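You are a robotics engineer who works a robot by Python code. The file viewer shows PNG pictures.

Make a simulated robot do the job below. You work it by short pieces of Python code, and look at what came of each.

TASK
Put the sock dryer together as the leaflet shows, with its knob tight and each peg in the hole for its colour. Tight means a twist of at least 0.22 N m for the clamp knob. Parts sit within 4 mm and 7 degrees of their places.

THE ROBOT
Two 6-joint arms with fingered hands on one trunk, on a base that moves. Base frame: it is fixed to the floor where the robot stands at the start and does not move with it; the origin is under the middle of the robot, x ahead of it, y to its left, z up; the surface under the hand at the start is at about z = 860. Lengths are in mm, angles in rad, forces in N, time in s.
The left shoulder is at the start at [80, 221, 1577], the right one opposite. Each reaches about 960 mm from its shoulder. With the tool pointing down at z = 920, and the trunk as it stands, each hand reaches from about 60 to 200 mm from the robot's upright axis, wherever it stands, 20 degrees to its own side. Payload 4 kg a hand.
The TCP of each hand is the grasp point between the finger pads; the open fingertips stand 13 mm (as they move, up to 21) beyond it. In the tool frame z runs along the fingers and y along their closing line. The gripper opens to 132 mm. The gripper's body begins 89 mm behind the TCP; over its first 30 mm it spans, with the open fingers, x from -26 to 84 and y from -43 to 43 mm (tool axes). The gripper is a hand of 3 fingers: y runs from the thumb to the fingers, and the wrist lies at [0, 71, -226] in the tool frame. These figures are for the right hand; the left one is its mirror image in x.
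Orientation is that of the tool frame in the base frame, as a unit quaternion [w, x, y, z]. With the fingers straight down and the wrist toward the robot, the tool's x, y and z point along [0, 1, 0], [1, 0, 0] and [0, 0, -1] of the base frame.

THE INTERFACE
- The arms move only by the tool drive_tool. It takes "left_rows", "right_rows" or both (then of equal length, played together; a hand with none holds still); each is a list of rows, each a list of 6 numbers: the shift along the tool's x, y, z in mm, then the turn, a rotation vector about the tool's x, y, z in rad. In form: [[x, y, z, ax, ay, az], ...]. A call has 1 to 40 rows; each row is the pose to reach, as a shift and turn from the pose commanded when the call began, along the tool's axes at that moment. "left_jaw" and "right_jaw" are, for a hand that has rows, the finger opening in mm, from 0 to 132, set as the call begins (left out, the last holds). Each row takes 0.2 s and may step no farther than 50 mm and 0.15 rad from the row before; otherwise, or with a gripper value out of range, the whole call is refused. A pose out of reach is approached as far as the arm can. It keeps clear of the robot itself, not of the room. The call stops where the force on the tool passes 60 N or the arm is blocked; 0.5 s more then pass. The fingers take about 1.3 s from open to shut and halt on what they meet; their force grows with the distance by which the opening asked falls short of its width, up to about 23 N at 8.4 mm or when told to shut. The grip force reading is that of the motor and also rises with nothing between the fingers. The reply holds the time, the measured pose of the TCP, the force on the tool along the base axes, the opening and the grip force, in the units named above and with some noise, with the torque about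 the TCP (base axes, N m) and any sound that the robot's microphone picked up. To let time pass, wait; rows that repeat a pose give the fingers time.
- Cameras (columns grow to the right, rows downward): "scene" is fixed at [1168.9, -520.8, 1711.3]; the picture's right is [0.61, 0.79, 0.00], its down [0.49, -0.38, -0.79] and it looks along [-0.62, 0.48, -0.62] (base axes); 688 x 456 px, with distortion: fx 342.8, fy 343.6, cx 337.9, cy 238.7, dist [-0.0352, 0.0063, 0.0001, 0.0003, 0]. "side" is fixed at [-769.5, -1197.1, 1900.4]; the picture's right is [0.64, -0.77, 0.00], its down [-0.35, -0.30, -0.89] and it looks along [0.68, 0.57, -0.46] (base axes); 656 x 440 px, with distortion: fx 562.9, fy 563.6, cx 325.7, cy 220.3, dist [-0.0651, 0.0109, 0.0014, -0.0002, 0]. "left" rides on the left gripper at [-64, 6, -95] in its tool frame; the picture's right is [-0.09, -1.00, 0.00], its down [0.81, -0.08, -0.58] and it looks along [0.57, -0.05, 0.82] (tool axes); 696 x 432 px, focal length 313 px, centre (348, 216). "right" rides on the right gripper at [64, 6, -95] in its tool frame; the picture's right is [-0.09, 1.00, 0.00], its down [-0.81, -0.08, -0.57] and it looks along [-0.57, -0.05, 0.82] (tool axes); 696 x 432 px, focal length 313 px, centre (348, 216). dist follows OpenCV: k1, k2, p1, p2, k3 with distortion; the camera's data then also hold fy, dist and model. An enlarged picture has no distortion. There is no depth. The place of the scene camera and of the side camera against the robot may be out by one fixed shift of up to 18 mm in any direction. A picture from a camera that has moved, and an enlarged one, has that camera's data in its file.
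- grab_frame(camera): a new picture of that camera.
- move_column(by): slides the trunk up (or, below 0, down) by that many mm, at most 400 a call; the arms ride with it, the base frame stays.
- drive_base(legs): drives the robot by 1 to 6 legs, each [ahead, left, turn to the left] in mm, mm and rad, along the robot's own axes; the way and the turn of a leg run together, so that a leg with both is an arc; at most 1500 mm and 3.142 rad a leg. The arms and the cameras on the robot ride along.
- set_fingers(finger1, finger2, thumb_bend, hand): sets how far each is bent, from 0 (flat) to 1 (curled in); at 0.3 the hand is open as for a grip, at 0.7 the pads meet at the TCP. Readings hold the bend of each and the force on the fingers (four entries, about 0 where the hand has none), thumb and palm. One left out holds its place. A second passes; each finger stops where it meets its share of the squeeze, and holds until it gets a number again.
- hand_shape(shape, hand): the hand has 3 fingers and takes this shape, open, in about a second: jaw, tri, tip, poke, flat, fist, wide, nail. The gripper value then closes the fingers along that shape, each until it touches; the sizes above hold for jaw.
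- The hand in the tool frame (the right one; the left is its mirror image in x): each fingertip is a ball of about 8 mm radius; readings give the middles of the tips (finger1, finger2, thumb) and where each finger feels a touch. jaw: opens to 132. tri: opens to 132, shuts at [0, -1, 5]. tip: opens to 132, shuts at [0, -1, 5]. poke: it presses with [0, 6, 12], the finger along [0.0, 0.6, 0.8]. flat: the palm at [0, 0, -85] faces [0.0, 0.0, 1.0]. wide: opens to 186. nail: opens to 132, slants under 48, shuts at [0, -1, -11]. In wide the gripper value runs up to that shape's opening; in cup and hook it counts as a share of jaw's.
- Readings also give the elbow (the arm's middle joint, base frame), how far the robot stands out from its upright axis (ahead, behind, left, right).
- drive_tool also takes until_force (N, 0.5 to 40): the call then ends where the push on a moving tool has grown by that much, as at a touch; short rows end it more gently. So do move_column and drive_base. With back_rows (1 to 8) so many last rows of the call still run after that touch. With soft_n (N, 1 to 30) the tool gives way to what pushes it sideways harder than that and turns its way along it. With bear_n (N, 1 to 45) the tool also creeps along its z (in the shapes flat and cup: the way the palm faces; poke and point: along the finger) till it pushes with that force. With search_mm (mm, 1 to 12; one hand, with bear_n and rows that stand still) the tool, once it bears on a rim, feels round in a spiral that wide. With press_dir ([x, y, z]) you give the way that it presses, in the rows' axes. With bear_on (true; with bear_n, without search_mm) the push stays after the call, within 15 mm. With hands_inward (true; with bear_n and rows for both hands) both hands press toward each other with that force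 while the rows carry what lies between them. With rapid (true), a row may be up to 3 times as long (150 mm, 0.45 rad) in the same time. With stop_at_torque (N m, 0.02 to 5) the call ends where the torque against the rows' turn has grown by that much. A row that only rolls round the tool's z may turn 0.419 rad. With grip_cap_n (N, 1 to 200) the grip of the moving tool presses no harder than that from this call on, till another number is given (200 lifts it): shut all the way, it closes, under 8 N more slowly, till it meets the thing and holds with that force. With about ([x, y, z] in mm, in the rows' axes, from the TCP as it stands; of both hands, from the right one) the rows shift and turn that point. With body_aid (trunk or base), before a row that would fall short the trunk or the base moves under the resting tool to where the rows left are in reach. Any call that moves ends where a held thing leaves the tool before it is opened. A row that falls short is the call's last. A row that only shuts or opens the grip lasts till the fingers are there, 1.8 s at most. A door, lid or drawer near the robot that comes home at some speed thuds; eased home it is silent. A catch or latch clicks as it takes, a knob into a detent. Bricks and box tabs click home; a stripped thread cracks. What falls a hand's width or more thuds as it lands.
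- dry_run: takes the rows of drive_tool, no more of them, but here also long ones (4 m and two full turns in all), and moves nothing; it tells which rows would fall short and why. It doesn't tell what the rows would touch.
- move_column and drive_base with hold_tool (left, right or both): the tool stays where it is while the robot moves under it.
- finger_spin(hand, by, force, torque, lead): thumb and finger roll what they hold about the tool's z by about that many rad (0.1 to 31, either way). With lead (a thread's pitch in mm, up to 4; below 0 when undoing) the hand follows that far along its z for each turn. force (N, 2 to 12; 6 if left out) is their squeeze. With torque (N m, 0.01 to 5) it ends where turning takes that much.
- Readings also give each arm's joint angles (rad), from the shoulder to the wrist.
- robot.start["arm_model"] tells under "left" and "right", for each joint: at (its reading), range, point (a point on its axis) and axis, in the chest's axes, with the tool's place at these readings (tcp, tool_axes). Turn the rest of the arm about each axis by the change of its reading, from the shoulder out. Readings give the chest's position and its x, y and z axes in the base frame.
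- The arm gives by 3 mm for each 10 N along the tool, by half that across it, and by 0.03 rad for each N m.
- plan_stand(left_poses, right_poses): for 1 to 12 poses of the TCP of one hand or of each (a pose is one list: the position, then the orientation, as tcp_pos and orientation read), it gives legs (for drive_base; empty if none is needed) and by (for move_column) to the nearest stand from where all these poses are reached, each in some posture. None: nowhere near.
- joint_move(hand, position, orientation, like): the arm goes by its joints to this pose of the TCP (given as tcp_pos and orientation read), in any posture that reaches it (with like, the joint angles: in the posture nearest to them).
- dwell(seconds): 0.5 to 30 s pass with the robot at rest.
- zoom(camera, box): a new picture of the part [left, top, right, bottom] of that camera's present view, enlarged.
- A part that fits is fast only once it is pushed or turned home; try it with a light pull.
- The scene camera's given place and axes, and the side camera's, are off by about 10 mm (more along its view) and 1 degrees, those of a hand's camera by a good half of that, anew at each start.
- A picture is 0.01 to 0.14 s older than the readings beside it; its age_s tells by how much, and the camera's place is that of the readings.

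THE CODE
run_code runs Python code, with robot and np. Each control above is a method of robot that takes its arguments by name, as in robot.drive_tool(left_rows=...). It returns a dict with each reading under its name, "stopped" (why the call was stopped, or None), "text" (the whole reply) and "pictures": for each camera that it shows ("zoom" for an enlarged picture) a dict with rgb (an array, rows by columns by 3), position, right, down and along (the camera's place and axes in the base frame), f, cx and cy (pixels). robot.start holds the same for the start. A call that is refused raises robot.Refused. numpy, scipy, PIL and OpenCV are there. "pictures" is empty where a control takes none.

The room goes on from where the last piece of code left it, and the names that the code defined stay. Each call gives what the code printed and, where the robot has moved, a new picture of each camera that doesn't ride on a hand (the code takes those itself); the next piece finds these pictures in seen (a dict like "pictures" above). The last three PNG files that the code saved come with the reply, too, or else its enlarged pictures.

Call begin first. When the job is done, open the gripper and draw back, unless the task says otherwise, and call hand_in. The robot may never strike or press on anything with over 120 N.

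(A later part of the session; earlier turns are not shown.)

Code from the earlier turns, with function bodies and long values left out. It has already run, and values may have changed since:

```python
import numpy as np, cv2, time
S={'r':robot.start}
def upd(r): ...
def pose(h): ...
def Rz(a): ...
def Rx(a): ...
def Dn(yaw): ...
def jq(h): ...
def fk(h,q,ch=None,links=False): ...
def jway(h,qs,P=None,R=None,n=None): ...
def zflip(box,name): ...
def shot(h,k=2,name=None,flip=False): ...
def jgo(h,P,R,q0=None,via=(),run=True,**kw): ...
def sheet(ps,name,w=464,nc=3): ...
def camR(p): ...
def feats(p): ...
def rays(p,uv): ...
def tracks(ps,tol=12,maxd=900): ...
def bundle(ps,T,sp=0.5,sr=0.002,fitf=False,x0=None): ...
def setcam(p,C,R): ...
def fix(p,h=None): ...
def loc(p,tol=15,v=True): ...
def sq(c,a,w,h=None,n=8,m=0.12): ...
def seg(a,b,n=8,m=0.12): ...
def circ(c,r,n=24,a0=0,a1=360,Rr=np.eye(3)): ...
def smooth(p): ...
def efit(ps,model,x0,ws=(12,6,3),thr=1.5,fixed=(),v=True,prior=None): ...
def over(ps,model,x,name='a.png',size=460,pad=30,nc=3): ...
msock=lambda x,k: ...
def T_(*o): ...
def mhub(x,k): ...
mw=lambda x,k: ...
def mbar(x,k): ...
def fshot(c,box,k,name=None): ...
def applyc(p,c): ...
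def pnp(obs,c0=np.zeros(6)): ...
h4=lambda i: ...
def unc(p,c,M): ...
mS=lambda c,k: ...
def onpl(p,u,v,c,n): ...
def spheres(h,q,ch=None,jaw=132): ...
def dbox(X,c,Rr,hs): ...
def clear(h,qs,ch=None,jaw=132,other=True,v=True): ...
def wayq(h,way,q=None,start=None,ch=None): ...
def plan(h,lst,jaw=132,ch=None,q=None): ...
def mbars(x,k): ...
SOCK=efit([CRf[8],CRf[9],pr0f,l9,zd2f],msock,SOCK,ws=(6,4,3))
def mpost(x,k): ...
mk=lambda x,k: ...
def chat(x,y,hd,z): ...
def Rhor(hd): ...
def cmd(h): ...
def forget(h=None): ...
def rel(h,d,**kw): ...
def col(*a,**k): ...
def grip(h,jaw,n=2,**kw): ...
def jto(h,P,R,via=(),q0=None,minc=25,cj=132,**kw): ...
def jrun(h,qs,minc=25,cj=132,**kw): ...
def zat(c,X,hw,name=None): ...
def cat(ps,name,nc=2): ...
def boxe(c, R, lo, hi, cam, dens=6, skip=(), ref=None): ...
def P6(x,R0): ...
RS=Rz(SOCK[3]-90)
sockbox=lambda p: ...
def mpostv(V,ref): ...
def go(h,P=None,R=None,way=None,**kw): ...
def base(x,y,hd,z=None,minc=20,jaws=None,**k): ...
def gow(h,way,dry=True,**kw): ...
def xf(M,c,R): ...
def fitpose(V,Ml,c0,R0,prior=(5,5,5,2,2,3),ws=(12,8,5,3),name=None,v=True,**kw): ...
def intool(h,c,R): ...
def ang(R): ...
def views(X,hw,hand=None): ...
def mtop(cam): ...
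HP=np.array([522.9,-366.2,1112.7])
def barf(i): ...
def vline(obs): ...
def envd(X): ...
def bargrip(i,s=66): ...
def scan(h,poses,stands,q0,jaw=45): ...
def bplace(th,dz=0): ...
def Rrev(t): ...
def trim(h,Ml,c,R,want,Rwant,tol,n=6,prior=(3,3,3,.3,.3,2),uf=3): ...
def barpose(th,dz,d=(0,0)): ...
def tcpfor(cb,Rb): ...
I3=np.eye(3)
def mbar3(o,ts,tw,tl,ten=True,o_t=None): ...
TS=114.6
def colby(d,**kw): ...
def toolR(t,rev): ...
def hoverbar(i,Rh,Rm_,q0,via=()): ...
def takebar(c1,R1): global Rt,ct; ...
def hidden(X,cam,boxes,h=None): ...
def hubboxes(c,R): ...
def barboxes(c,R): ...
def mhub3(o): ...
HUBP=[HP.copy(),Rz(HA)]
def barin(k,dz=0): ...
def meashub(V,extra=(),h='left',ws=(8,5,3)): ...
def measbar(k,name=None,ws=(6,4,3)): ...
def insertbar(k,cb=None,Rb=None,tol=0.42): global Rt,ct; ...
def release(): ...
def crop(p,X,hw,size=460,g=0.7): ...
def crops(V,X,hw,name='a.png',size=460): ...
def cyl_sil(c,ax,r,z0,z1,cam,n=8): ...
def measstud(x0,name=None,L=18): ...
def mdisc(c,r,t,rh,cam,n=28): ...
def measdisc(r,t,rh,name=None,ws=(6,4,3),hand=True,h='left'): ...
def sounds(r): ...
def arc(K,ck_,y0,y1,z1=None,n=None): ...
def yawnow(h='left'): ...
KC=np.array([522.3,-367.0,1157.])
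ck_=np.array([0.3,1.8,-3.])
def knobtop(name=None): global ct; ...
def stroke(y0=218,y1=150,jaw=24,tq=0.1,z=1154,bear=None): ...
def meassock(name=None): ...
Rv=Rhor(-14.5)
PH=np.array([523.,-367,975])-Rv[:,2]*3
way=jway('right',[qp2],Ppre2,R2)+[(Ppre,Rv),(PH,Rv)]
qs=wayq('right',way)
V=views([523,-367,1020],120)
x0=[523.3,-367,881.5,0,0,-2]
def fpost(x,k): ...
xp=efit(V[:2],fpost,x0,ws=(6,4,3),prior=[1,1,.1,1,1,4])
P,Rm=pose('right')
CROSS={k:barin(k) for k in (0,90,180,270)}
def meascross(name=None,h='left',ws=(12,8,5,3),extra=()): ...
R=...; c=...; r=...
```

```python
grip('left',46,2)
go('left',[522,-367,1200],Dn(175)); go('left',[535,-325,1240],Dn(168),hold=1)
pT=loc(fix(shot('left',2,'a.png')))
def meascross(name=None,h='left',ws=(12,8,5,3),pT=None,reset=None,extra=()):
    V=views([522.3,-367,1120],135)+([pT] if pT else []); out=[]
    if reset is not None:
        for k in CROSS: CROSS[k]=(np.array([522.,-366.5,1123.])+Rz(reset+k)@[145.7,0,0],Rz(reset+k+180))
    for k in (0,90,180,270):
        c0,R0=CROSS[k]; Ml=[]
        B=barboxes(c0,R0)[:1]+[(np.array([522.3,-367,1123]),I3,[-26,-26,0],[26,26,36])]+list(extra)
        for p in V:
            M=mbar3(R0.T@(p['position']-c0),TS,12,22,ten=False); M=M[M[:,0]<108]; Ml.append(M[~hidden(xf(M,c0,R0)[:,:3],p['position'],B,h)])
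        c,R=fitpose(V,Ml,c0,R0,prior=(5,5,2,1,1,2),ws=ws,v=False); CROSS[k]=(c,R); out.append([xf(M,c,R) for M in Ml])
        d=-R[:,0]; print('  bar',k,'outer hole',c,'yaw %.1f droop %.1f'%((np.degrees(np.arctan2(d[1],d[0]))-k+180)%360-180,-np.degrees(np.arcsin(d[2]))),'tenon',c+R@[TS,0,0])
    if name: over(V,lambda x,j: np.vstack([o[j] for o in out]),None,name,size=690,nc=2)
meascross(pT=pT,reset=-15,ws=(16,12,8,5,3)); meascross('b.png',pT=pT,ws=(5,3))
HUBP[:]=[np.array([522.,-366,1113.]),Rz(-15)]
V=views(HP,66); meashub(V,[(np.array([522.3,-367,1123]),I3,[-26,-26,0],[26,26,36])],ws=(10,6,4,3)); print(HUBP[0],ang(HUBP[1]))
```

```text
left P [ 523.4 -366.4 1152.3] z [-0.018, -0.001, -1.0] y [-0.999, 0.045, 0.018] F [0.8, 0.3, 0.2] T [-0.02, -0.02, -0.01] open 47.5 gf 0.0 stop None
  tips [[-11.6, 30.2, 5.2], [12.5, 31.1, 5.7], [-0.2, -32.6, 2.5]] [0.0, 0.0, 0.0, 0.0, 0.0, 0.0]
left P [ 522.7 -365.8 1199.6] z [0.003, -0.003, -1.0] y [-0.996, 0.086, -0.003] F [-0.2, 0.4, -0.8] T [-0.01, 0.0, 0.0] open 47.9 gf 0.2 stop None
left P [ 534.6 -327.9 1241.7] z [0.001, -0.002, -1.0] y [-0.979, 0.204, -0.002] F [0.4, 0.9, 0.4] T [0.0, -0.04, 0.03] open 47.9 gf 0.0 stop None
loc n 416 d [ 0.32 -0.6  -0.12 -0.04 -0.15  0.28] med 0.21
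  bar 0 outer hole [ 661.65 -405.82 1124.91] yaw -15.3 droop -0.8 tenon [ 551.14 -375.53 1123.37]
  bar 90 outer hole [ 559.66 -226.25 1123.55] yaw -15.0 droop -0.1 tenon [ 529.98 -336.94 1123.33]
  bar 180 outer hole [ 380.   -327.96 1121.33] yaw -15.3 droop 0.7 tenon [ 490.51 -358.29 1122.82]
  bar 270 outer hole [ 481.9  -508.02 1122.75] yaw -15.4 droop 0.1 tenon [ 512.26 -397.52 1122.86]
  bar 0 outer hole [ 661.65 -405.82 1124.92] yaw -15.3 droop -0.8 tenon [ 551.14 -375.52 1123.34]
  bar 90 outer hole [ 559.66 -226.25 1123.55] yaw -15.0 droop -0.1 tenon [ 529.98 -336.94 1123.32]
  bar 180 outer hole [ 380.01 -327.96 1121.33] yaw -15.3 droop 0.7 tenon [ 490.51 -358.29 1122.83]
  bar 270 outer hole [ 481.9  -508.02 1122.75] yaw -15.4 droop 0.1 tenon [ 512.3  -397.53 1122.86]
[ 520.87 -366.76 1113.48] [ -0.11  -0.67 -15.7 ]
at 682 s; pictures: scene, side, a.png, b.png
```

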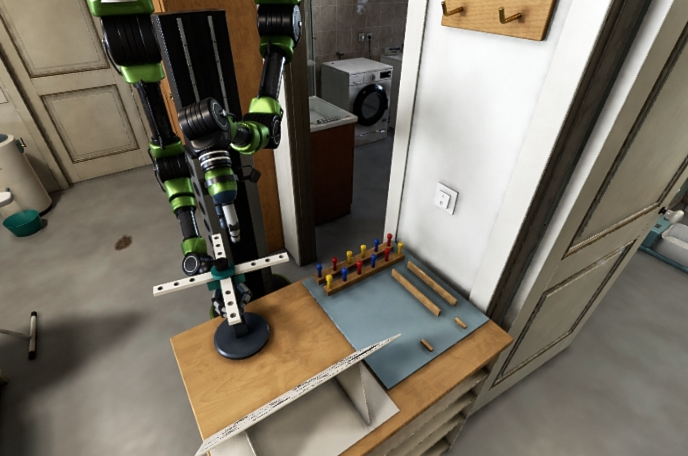

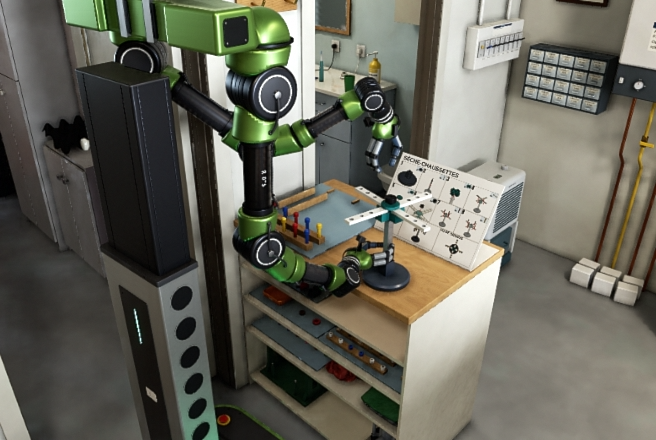

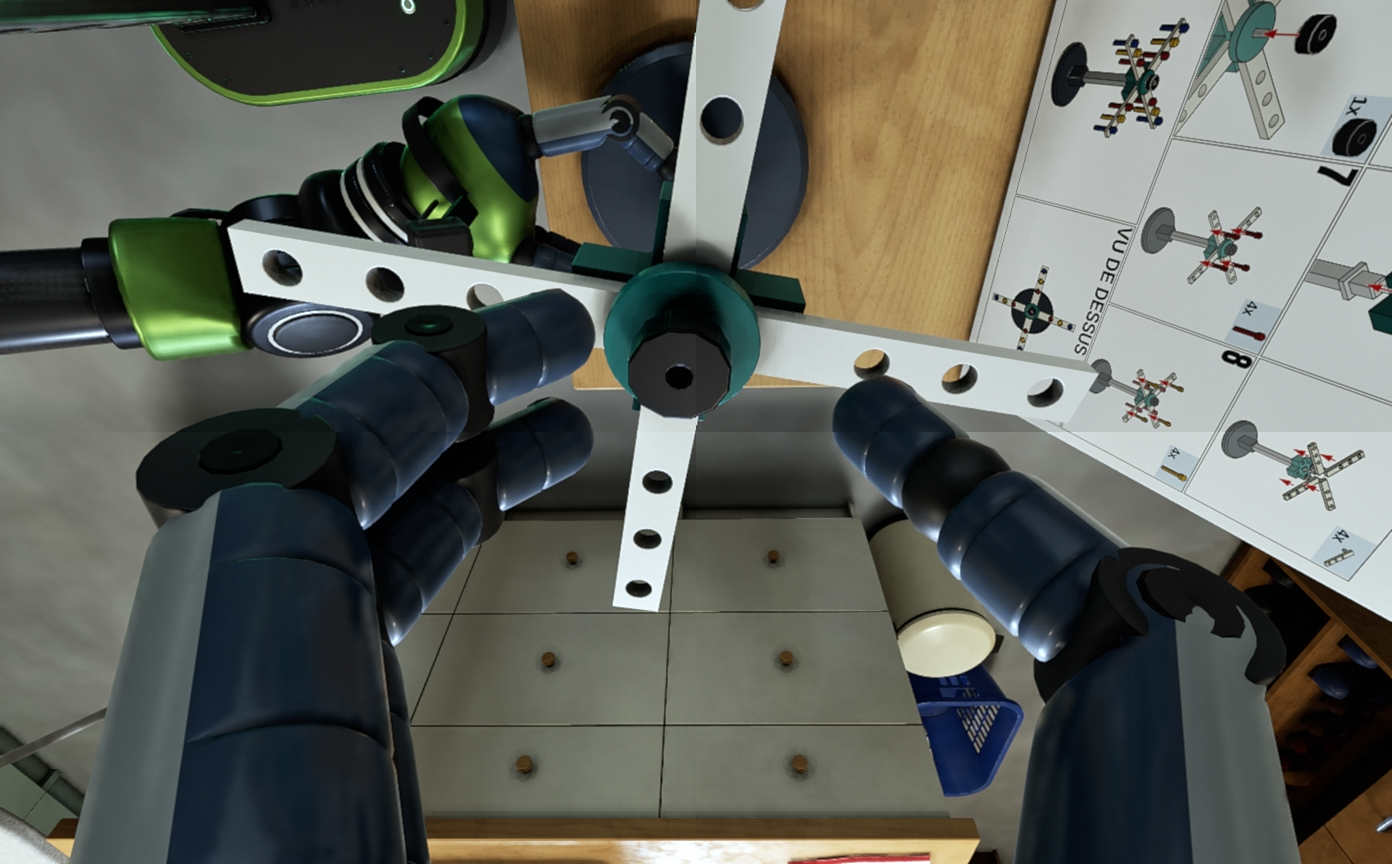

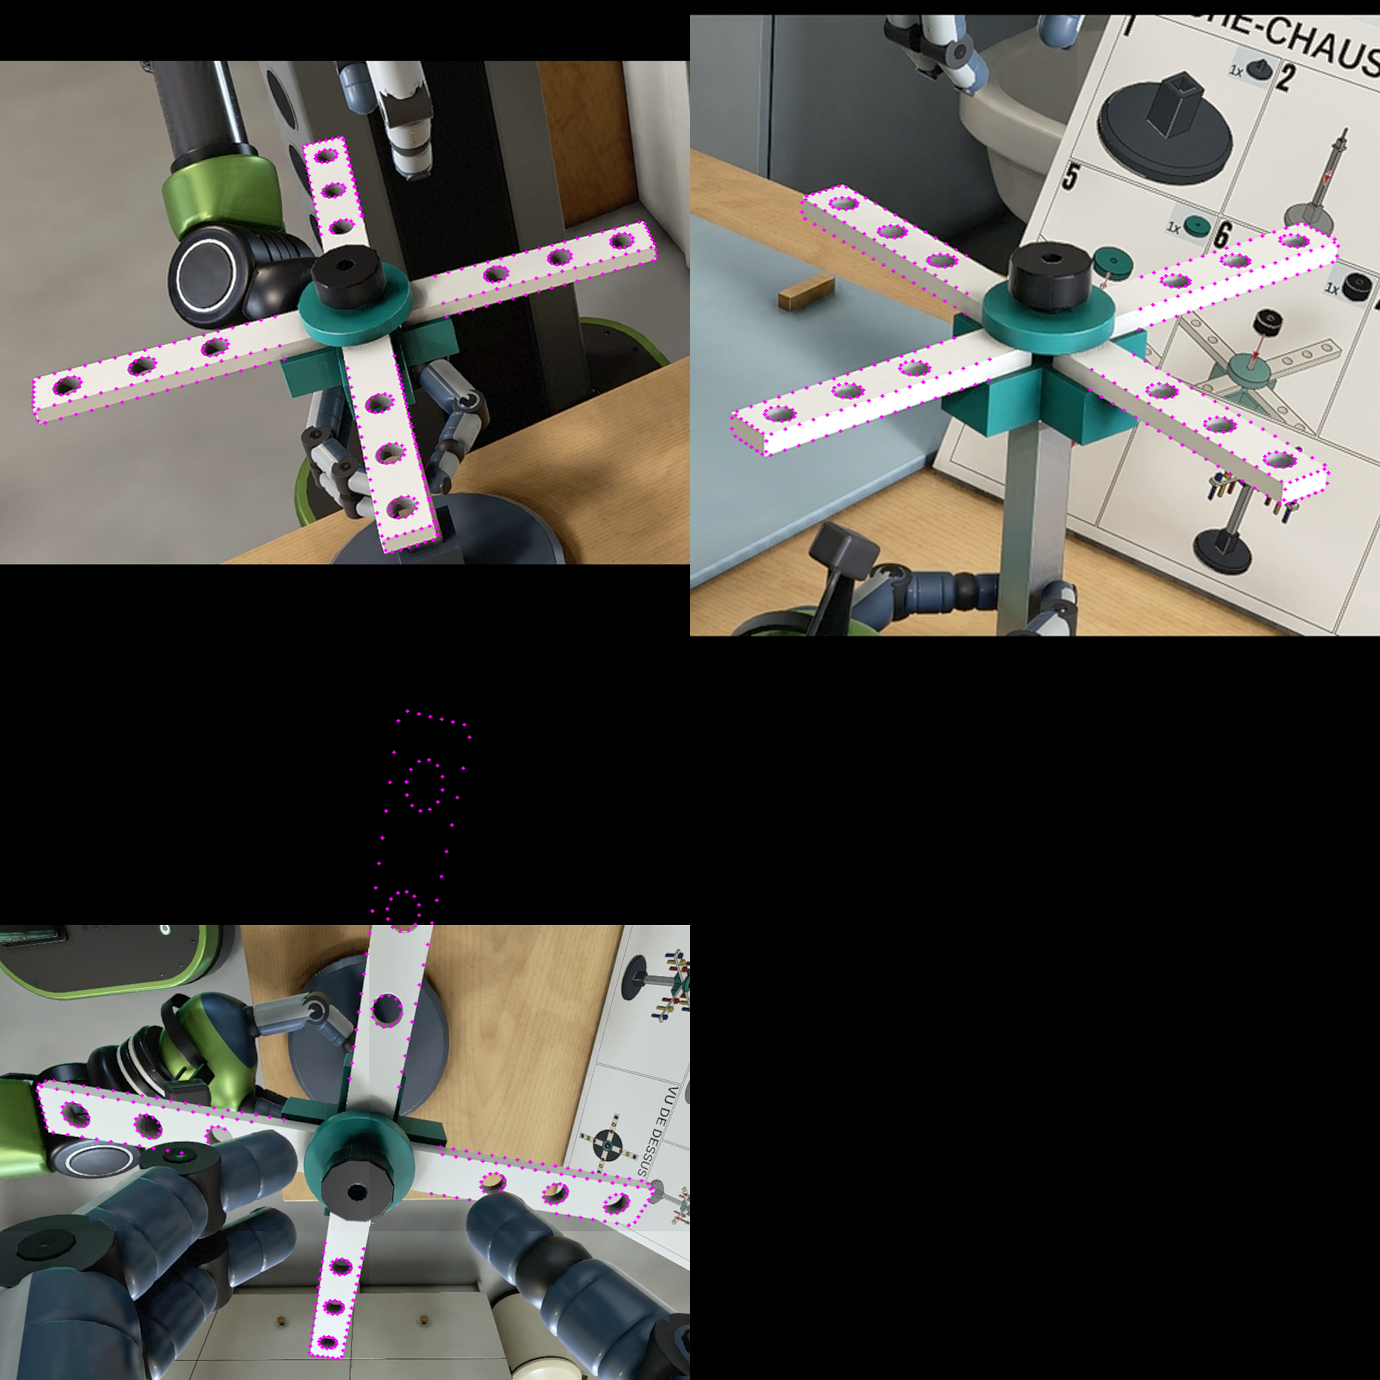

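```python
import inspect
print(pose('left')); print(pose('right'))
print(S['r']['text'])
```

```text
(array([ 534.6, -327.9, 1241.7]), array([[-0.2 , -0.98,  0.  ],
       [-0.98,  0.2 , -0.  ],
       [ 0.  , -0.  , -1.  ]]))
(array([ 520.5, -367.3,  977.1]), array([[ 0.  , -0.25,  0.97],
       [-0.  , -0.97, -0.25],
       [ 1.  , -0.  , -0.  ]]))
clock: 682.3
left_tcp_pos: [534.6, -327.9, 1241.7]
left_orientation: [0.0, -0.631, 0.776, -0.001]
left_wrist_force: [0.4, 0.9, 0.4]
left_ft_torque: [0.0, -0.04, 0.03]
left_opening: 47.9
left_gripper_force: 0.0
left_shape: tip
left_bend: [0.56, 0.56, 0.55]
left_finger forces: [0.0, 0.0, 0.0, 0.1, 0.0, 0.0]
left_fingertips: [[-11.6, 30.2, 5.2], [12.5, 31.1, 5.7], [-0.2, -32.6, 2.5]]
left_joint angles: [-0.806, 0.761, 0.0, 1.346, -0.372, -1.504, -2.634]
left_elbow: [249.0, -83.4, 1323.9]
right_tcp_pos: [520.5, -367.3, 977.1]
right_orientation: [0.088, 0.702, -0.09, 0.701]
right_wrist_force: [-0.2, -0.1, -0.2]
right_ft_torque: [0.0, -0.02, 0.0]
right_opening: 16.3
right_gripper_force: 23.1
right_shape: jaw
right_bend: [0.66, 0.66, 0.65]
right_finger forces: [11.0, 11.5, 0.0, 0.1, 22.7, 0.1]
right_fingertips: [[11.6, 14.4, 5.3], [-12.0, 16.1, 3.5], [0.1, -16.3, 3.9]]
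right_touch: [[12.4, 9.6, 5.1], [-11.9, 9.5, 4.2], [-0.1, -9.8, 4.4]]
right_joint angles: [0.241, -0.168, 0.0, 1.166, 2.157, -0.864, -0.794]
right_elbow: [22.5, -315.1, 1195.3]
left joints allow a turn about the tool's z of: [0.349, -1.222]
trunk travel left (down, up): [-824.0, 16.0]
robot x, y, heading: [-33.3, -101.8, 0.011]
stands out: [639.0, 290.0, 320.0, 347.0]
chest position: [-30.7, -102.8, 1571.1]
chest axes: [[1.0, 0.0027, -0.002], [-0.0027, 1.0, 0.0016], [0.002, -0.0016, 1.0]]
at 682 s; pictures: none, as the robot has not moved
```

```python
V=views(np.array([521,-366.5,1145]),45,'left')
from PIL import Image
ims=[Image.fromarray(p['rgb']) for p in V]
print([im.size for im in ims])
W=Image.new('RGB',(1400,1300))
W.paste(ims[0].resize((690,int(690*ims[0].size[1]/ims[0].size[0]))),(0,0)); W.paste(ims[1].resize((690,int(690*ims[1].size[1]/ims[1].size[0]))),(700,0)); W.paste(ims[2].resize((1000,int(1000*ims[2].size[1]/ims[2].size[0]))),(0,680))
W.save('a.png')
```

```text
[(688, 452), (656, 444), (1392, 864)]
at 682 s; pictures: a.png
```

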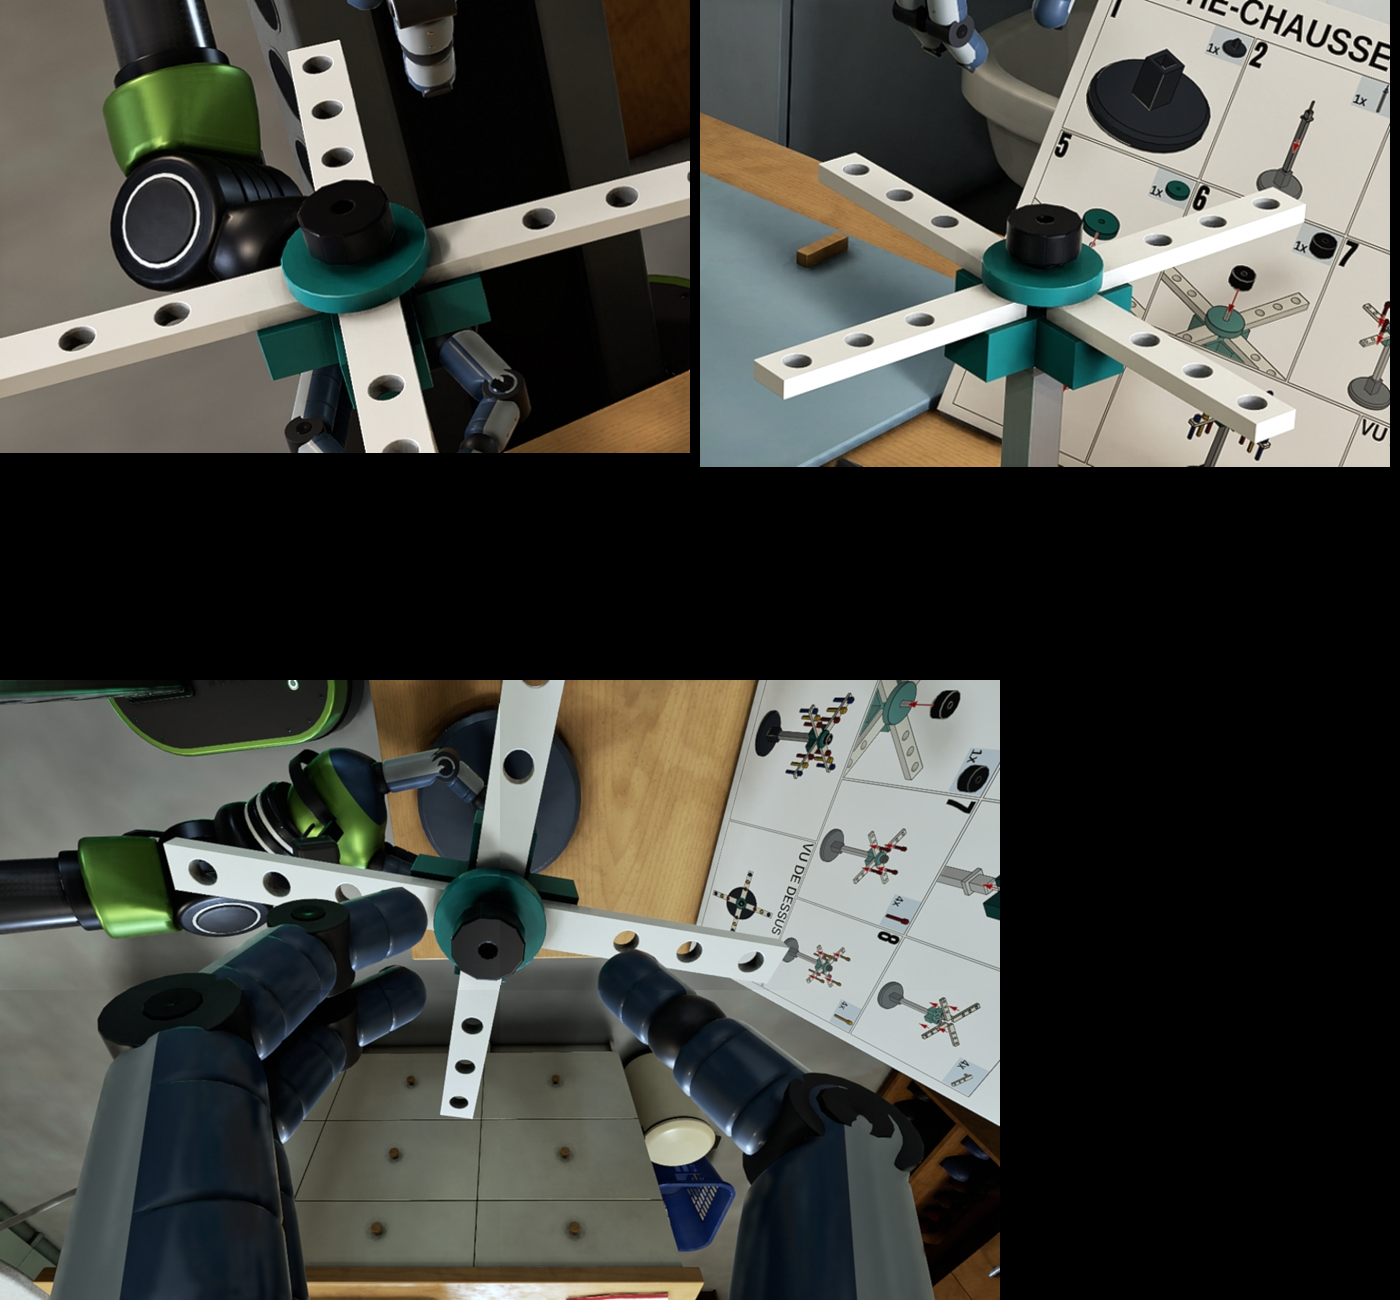

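```python
KC=np.array([521.5,-366.8,1152.])
R=Dn(205)@Rx(-1.0); P=KC-R@ck_; P[2]=1200
go('left',P,R,jaw=48,astep=0.12)
P[2]=1151
r=go('left',P,R,step=10,until_force=3)
print(r['stopped'],pose('left')[0],r['left_wrist_force'])
r=upd(robot.drive_tool(left_rows=[[0]*6]*4)); T0=np.array(r['left_ft_torque']); F0=np.array(r['left_wrist_force']); print(T0,F0,r['right_ft_torque'],r['right_wrist_force'])
r=grip('left',23,4); print(r['left_wrist_force'],r['left_ft_torque'],r['right_wrist_force'],r['right_ft_torque'])
V=views(np.array([521,-366.5,1145]),45,'left'); cat(V,'a.png')
```

```text
left P [ 521.3 -365.5 1199.6] z [-0.015, -0.005, -1.0] y [-0.906, -0.423, 0.016] F [-0.2, -0.9, -0.2] T [0.01, 0.0, -0.01] open 48.8 gf 0.1 stop None
left P [ 524.7 -365.4 1151.9] z [-0.015, -0.005, -1.0] y [-0.907, -0.421, 0.015] F [0.1, -0.1, -0.2] T [0.04, -0.03, 0.0] open 48.8 gf 0.1 stop None
None [ 524.7 -365.4 1151.9] [0.1, -0.1, -0.2]
[ 0.03 -0.01 -0.01] [ 0.6 -0.8 -0.1] [-0.03, 0.02, 0.0] [0.4, 0.2, 0.6]
left P [ 523.7 -364.6 1150.3] z [-0.016, -0.006, -1.0] y [-0.907, -0.421, 0.017] F [-0.6, 0.1, 0.3] T [-0.02, 0.04, -0.02] open 30.9 gf 22.9 stop None
  tips [[-11.7, 20.4, 3.4], [11.9, 22.0, 5.5], [-1.0, -20.8, 2.5]] [9.0, 10.4, 0.0, 0.0, 18.4, 0.0]
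[-0.6, 0.1, 0.3] [-0.02, 0.04, -0.02] [0.7, 0.8, 0.5] [-0.04, 0.0, 0.02]
at 689 s; pictures: scene, side, a.png
```

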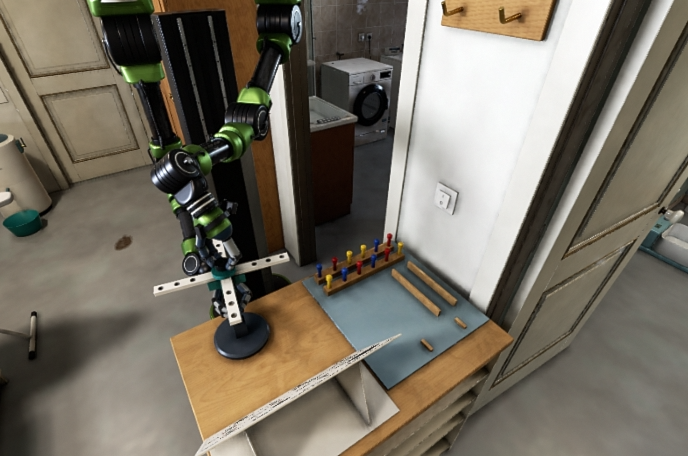

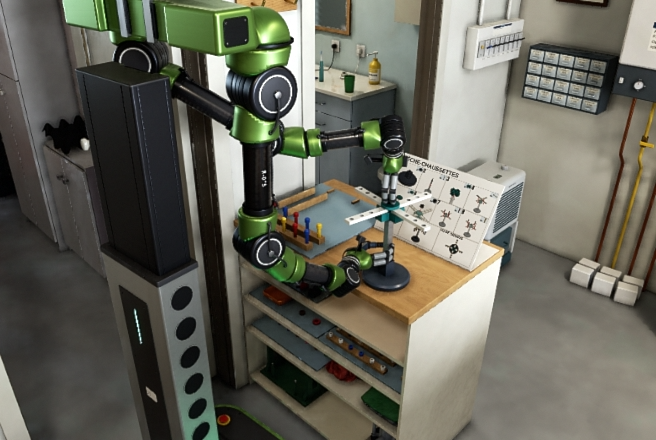

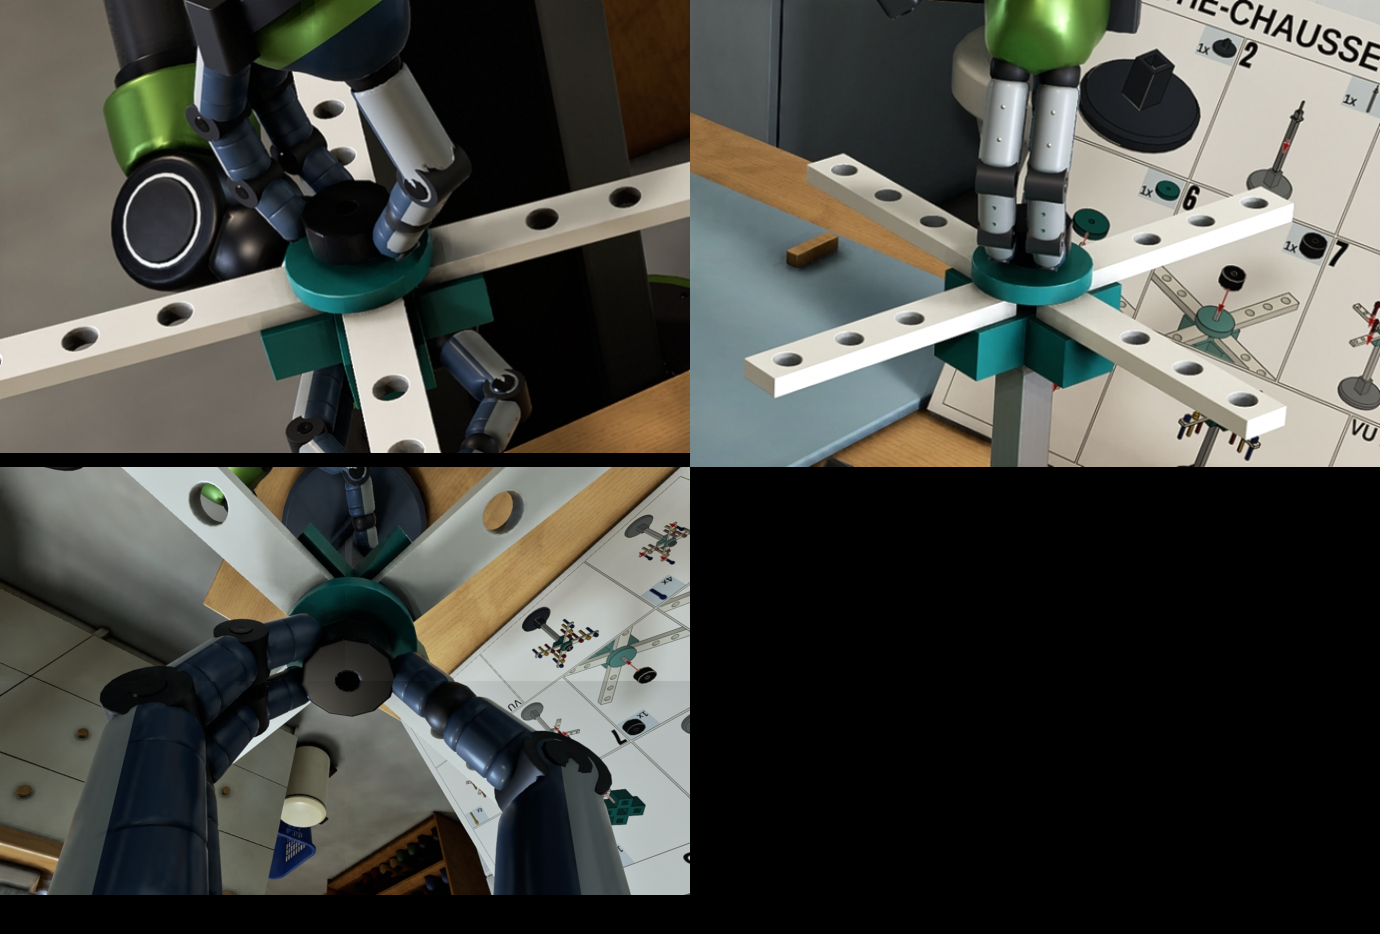

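```python
def twist(deg,tq=0.3,n=6,hold=4):
    a=np.radians(deg); rows=[[0,0,0,0,0,a*(i+1)/n] for i in range(n)]; rows+=[rows[-1]]*hold
    r=upd(robot.drive_tool(left_rows=rows,about=[0.3,1.8,0],stop_at_torque=tq)); forget('left')
    print('yaw %.1f'%yawnow(),'P',pose('left')[0],'T',r['left_ft_torque'],'F',r['left_wrist_force'],'| R T',r['right_ft_torque'],r['right_wrist_force'],r['left_finger forces'],r['stopped'],sounds(r)); return r
for i in range(3):
    r=twist(6)
    if r['stopped'] or r['left_ft_torque'][2]>0.24: break
print(r['text'])
```

```text
yaw 199.2 P [ 522.6 -365.2 1151.6] T [0.01, 0.01, 0.1] F [0.4, -0.2, -0.8] | R T [-0.01, -0.03, -0.05] [0.3, 0.0, 1.0] [8.5, 10.6, 0.0, 0.0, 19.0, 0.0] None []
yaw 193.4 P [ 522.9 -364.4 1150.4] T [-0.01, -0.01, 0.11] F [0.1, 0.1, -0.1] | R T [-0.01, 0.0, -0.07] [0.9, -0.7, 0.8] [8.3, 10.6, 0.1, 0.1, 18.5, 0.0] None []
yaw 187.4 P [ 523.  -366.5 1151.7] T [0.03, 0.0, 0.13] F [1.1, -0.8, -1.0] | R T [-0.05, -0.03, -0.1] [1.2, 0.2, 1.1] [7.3, 10.3, 0.1, 0.0, 17.0, 0.0] None []
clock: 695.7
left_tcp_pos: [523.0, -366.5, 1151.7]
left_orientation: [0.007, 0.751, -0.66, -0.004]
left_wrist_force: [1.1, -0.8, -1.0]
left_mean force: [0.45, -0.31, -0.49]
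left_ft_torque: [0.03, 0.0, 0.13]
left_opening: 30.1
left_gripper_force: 20.5
left_shape: tip
left_bend: [0.63, 0.62, 0.61]
left_finger forces: [7.3, 10.3, 0.1, 0.0, 17.0, 0.0]
left_fingertips: [[-12.2, 20.4, 5.8], [11.9, 22.0, 5.5], [-0.2, -21.0, 2.2]]
left_touch: [[-9.2, 16.1, 4.2], [9.2, 17.2, 4.8], [-0.5, -16.2, 2.6]]
left_joint angles: [-0.883, 0.805, 0.0, 0.997, -0.569, -1.414, -2.152]
left_elbow: [233.1, -106.8, 1338.2]
right_tcp_pos: [520.8, -367.1, 977.1]
right_orientation: [0.089, 0.702, -0.09, 0.701]
right_wrist_force: [1.2, 0.2, 1.1]
right_mean force: [0.62, -0.25, 0.51]
right_ft_torque: [-0.05, -0.03, -0.1]
right_opening: 16.3
right_gripper_force: 22.8
right_shape: jaw
right_bend: [0.66, 0.66, 0.65]
right_finger forces: [11.1, 11.6, 0.0, 0.0, 22.9, 0.1]
right_fingertips: [[11.6, 14.4, 5.3], [-12.0, 16.1, 3.5], [0.1, -16.3, 3.9]]
right_touch: [[11.2, 9.3, 5.4], [-11.7, 10.3, 4.1], [0.0, -10.0, 3.8]]
right_joint angles: [0.239, -0.168, 0.0, 1.168, 2.161, -0.86, -0.796]
right_elbow: [22.5, -315.1, 1195.3]
left joints allow a turn about the tool's z of: [0.698, -0.698]
trunk travel left (down, up): [-824.0, 16.0]
robot x, y, heading: [-33.3, -101.8, 0.011]
stands out: [622.0, 290.0, 320.0, 346.0]
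chest position: [-30.2, -102.7, 1571.1]
chest axes: [[1.0, 0.0027, -0.0024], [-0.0027, 1.0, 0.0016], [0.0024, -0.0016, 1.0]]
at 696 s; pictures: scene, side
```

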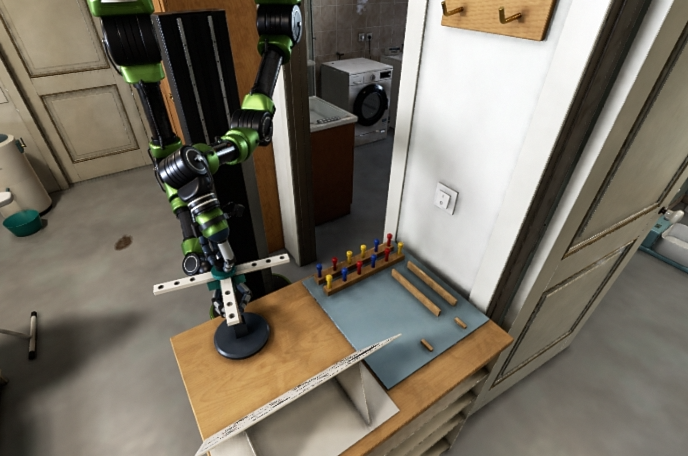

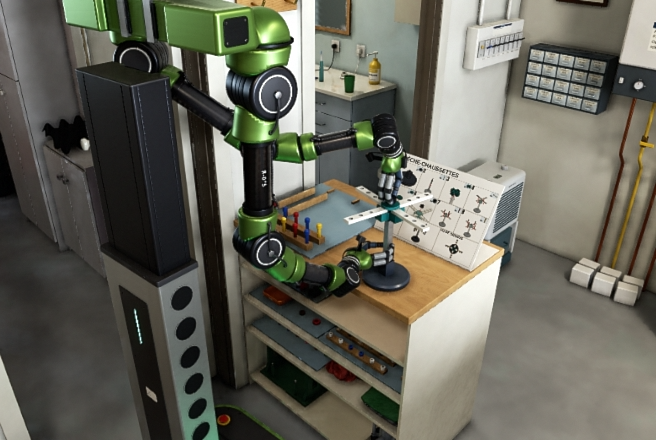

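```python
pa=fix(shot('left',2))
for i in range(5):
    r=twist(7)
    if r['stopped'] or r['left_ft_torque'][2]>0.27: break
pb=fix(shot('left',2))
V=views(np.array([521,-366.5,1120]),100)
cat([pa,pb]+V,'a.png')
```

```text
yaw 180.3 P [ 523.2 -366.8 1151.2] T [0.05, -0.03, 0.19] F [0.9, -0.5, 0.9] | R T [-0.01, 0.01, -0.05] [1.1, -0.7, 0.3] [7.2, 10.6, 0.1, 0.1, 17.3, 0.1] None []
yaw 173.0 P [ 523.9 -365.8 1149.3] T [-0.03, -0.02, 0.2] F [1.0, -0.4, 2.6] | R T [0.02, -0.03, -0.04] [1.6, -0.5, 0.4] [7.1, 10.8, 0.1, 0.0, 18.1, 0.0] None []
yaw 166.7 P [ 522.9 -366.  1150.5] T [-0.01, -0.07, 0.21] F [1.3, 0.4, 0.4] | R T [-0.02, 0.0, -0.07] [0.3, -0.1, 0.6] [7.4, 10.6, 0.0, 0.1, 18.4, 0.0] None []
yaw 159.6 P [ 523.1 -367.8 1150.4] T [0.01, -0.04, 0.23] F [1.5, 0.5, 1.8] | R T [0.06, 0.0, -0.06] [1.1, -1.6, 0.1] [7.8, 10.8, 0.1, 0.1, 18.7, 0.1] None []
yaw 152.5 P [ 523.2 -367.8 1150.4] T [0.03, -0.02, 0.25] F [1.2, 1.0, 0.2] | R T [0.0, -0.02, -0.04] [1.1, 0.2, 0.1] [7.8, 11.1, 0.1, 0.1, 18.6, 0.1] None []
at 707 s; pictures: scene, side, a.png
```

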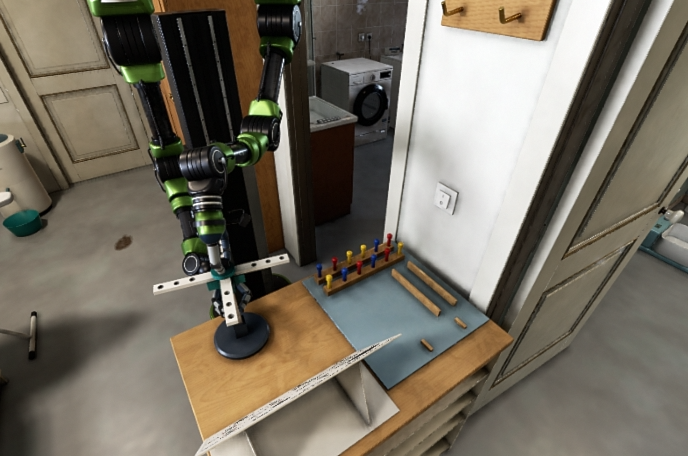

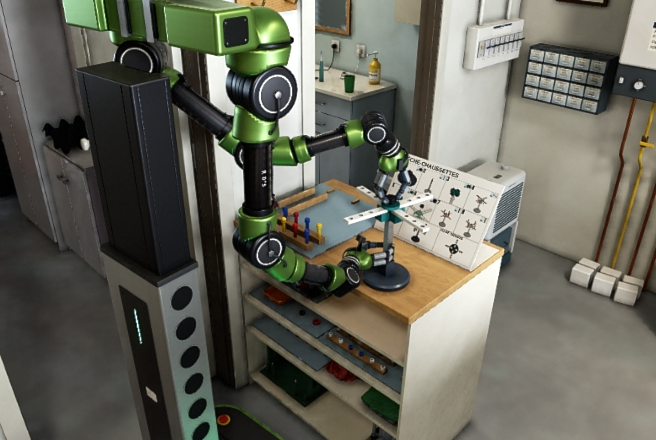

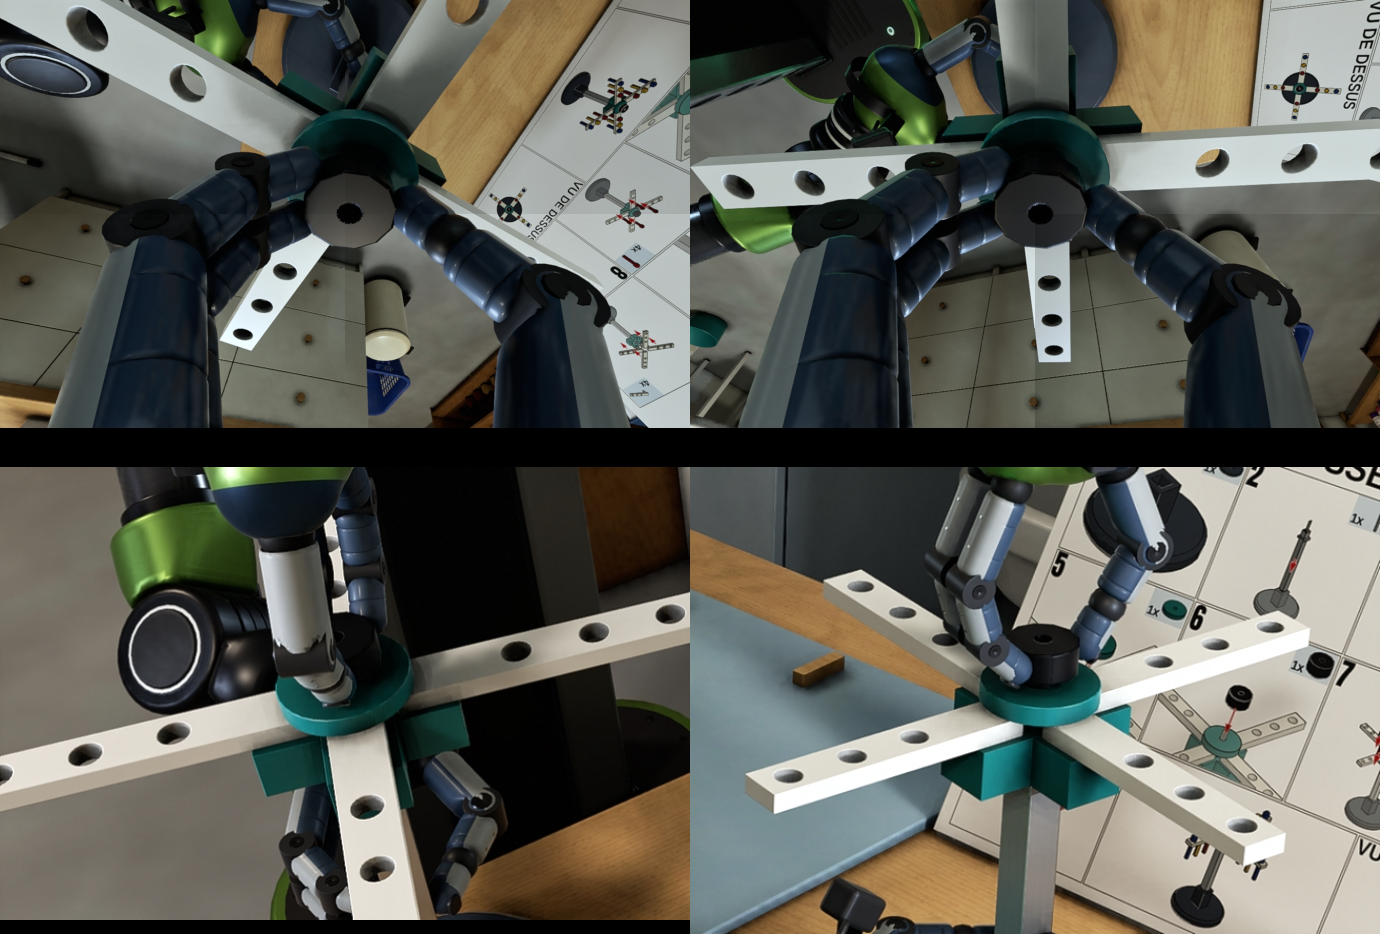

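```python
def tavg(n=6,h='left'):
    T=[]
    for i in range(n):
        r=upd(robot.dwell(seconds=0.5)); T.append(r[h+'_ft_torque'])
    return np.mean(T,0),np.std(T,0)
print('loaded',tavg())
upd(robot.drive_tool(left_rows=[[0]*6]*3,left_jaw=46)); forget('left')
print('open',tavg())
KC=np.array([522.0,-366.8,1151.])
go('left',way=arc(KC,ck_,yawnow(),205,1151),astep=0.14,hold=1)
print('open205',tavg())
r=grip('left',22.5,4); print(r['left_wrist_force'],r['left_ft_torque'],r['right_wrist_force'],r['right_ft_torque'])
for i in range(5):
    r=twist(7,tq=0.36)
    t=tavg(3)[0]; print('   ',t)
    if r['stopped'] or t[2]>0.30: break
```

```text
loaded (array([ 0.01, -0.02,  0.23]), array([0.02, 0.01, 0.02]))
open (array([-0.01,  0.  ,  0.  ]), array([0.01, 0.02, 0.02]))
left P [ 522.7 -367.6 1151.1] z [-0.016, -0.011, -1.0] y [-0.906, -0.423, 0.019] F [-0.3, -1.1, -1.0] T [-0.04, 0.03, -0.01] open 45.6 gf 0.1 stop None
open205 (array([-0.  , -0.01, -0.  ]), array([0.02, 0.03, 0.03]))
left P [ 523.2 -366.9 1149.9] z [-0.016, -0.011, -1.0] y [-0.906, -0.423, 0.019] F [0.8, 0.7, 0.5] T [0.0, 0.04, 0.07] open 31.2 gf 22.6 stop None
  tips [[-12.2, 22.9, 3.2], [12.0, 20.6, 3.6], [0.1, -20.5, 2.8]] [9.9, 9.7, 0.0, 0.0, 19.8, 0.0]
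[0.8, 0.7, 0.5] [0.0, 0.04, 0.07] [-0.2, -0.1, 0.2] [0.04, -0.01, -0.05]
yaw 198.2 P [ 523.2 -367.4 1149.9] T [-0.05, 0.04, 0.21] F [0.7, -1.0, 0.7] | R T [-0.01, 0.04, -0.04] [0.7, 1.6, 1.0] [10.8, 11.0, 0.0, 0.0, 18.4, 0.0] None []
    [-0.02  0.01  0.2 ]
yaw 191.4 P [ 522.9 -366.2 1149. ] T [-0.02, -0.03, 0.28] F [1.8, -1.9, -0.4] | R T [-0.03, 0.06, -0.03] [1.0, 1.8, 1.1] [9.0, 10.1, 0.1, 0.1, 15.9, 0.0] None []
    [-0.02 -0.03  0.27]
yaw 184.6 P [ 523.  -367.6 1149.9] T [-0.03, 0.0, 0.31] F [-0.5, -2.7, -0.1] | R T [0.01, 0.0, -0.03] [0.7, 3.0, 1.3] [10.4, 10.9, 0.0, 0.0, 15.4, 0.0] None []
    [-0.02 -0.01  0.28]
yaw 177.4 P [ 523.5 -367.4 1149.2] T [0.0, -0.01, 0.3] F [-0.9, -3.7, -0.5] | R T [-0.01, 0.02, -0.03] [2.9, 2.6, 0.8] [10.7, 11.0, 0.0, 0.0, 15.6, 0.0] None []
    [-0.06 -0.01  0.32]
at 736 s; pictures: scene, side
```

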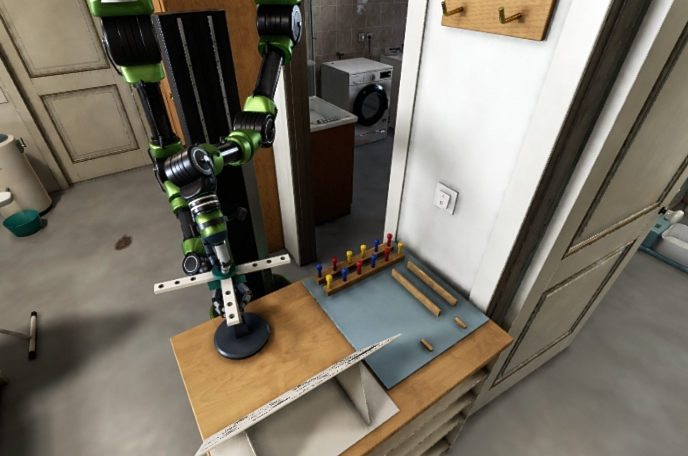

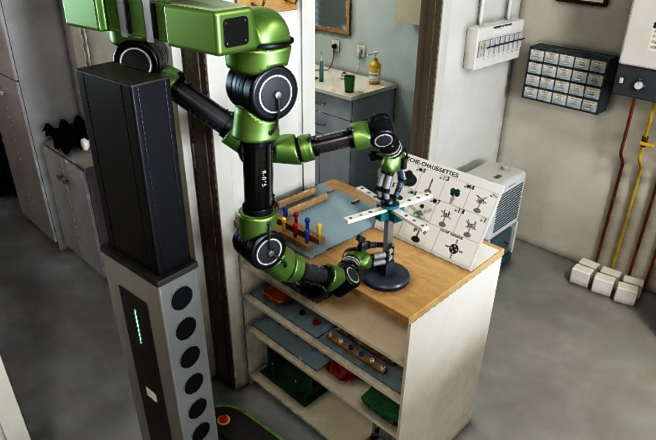

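```python
print('loaded',tavg(5))
r=twist(-3,tq=0.36)
upd(robot.drive_tool(left_rows=[[0]*6]*3,left_jaw=48)); forget('left')
P,R=pose('left'); go('left',P+[0,0,50],R,step=15)
go('left',np.array([534.6,-327.9,1241.7]),Dn(168))
meascross('a.png')
```

```text
loaded (array([-0.04, -0.02,  0.31]), array([0.01, 0.02, 0.01]))
yaw 180.1 P [ 523.1 -366.2 1150.6] T [-0.04, 0.01, 0.09] F [0.2, -1.5, 0.4] | R T [-0.03, 0.01, -0.02] [0.7, 2.8, 0.9] [11.0, 8.8, 0.0, 0.0, 17.7, 0.1] None []
left P [ 521.2 -365.9 1200.5] z [-0.01, -0.004, -1.0] y [-1.0, -0.001, 0.01] F [-0.2, -0.5, -0.4] T [0.02, -0.03, 0.0] open 49.4 gf 0.2 stop None
left P [ 532.7 -328.4 1245.4] z [-0.003, -0.003, -1.0] y [-0.978, 0.209, 0.003] F [-0.3, -1.1, -1.0] T [0.02, 0.01, 0.02] open 49.4 gf 0.1 stop None
  bar 0 outer hole [ 661.09 -407.72 1124.94] yaw -16.1 droop -0.6 tenon [ 550.97 -376.01 1123.64]
  bar 90 outer hole [ 560.93 -226.61 1123.45] yaw -15.9 droop -0.2 tenon [ 529.62 -336.85 1123.09]
  bar 180 outer hole [ 380.29 -326.45 1121.41] yaw -16.1 droop 0.8 tenon [ 490.4  -358.17 1122.97]
  bar 270 outer hole [ 480.46 -507.66 1122.87] yaw -15.9 droop -0.0 tenon [ 511.92 -397.47 1122.86]
at 745 s; pictures: scene, side, a.png
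```

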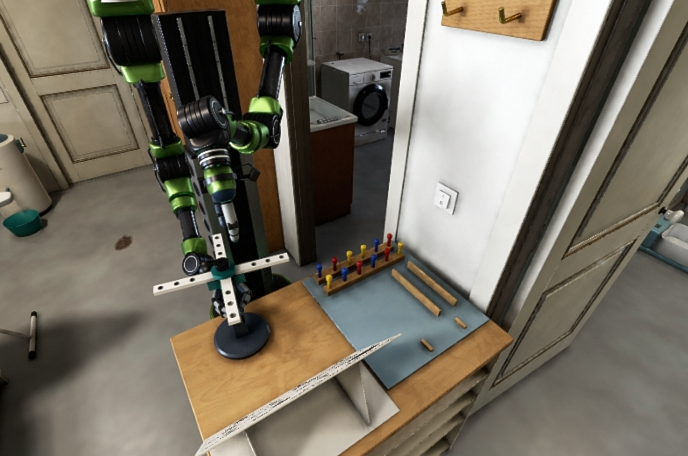

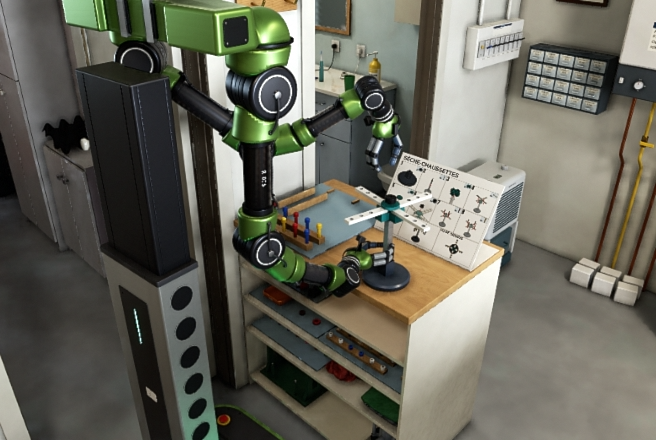

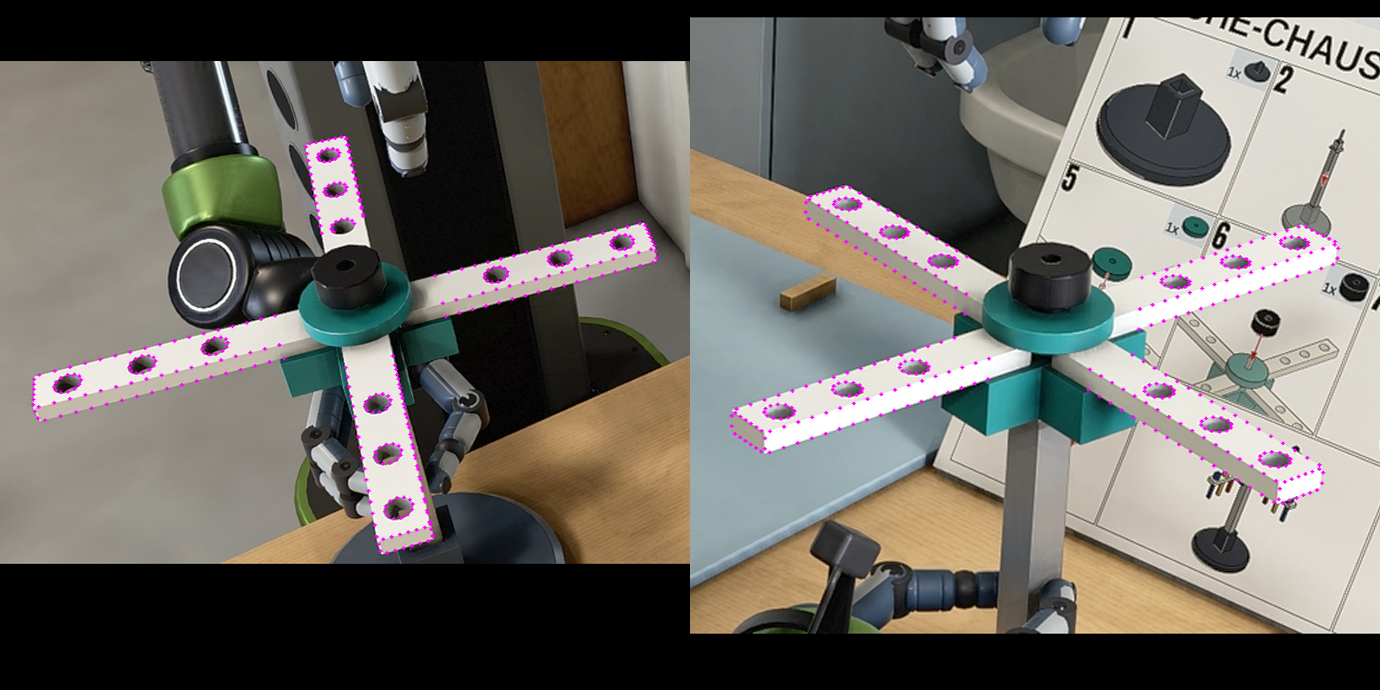

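```python
c,R=meassock('a.png'); print(SOCK, ang(RS))
V=views(np.array([522,-367,960]),110); cat(V,'b.png')
```

```text
socket [ 523.56 -366.45  930.74] [ -0.06   0.06 -13.32]
[ 523.23 -366.94  930.69   76.74   36.06   20.76] [  0.     0.   -13.26]
at 745 s; pictures: a.png, b.png
```

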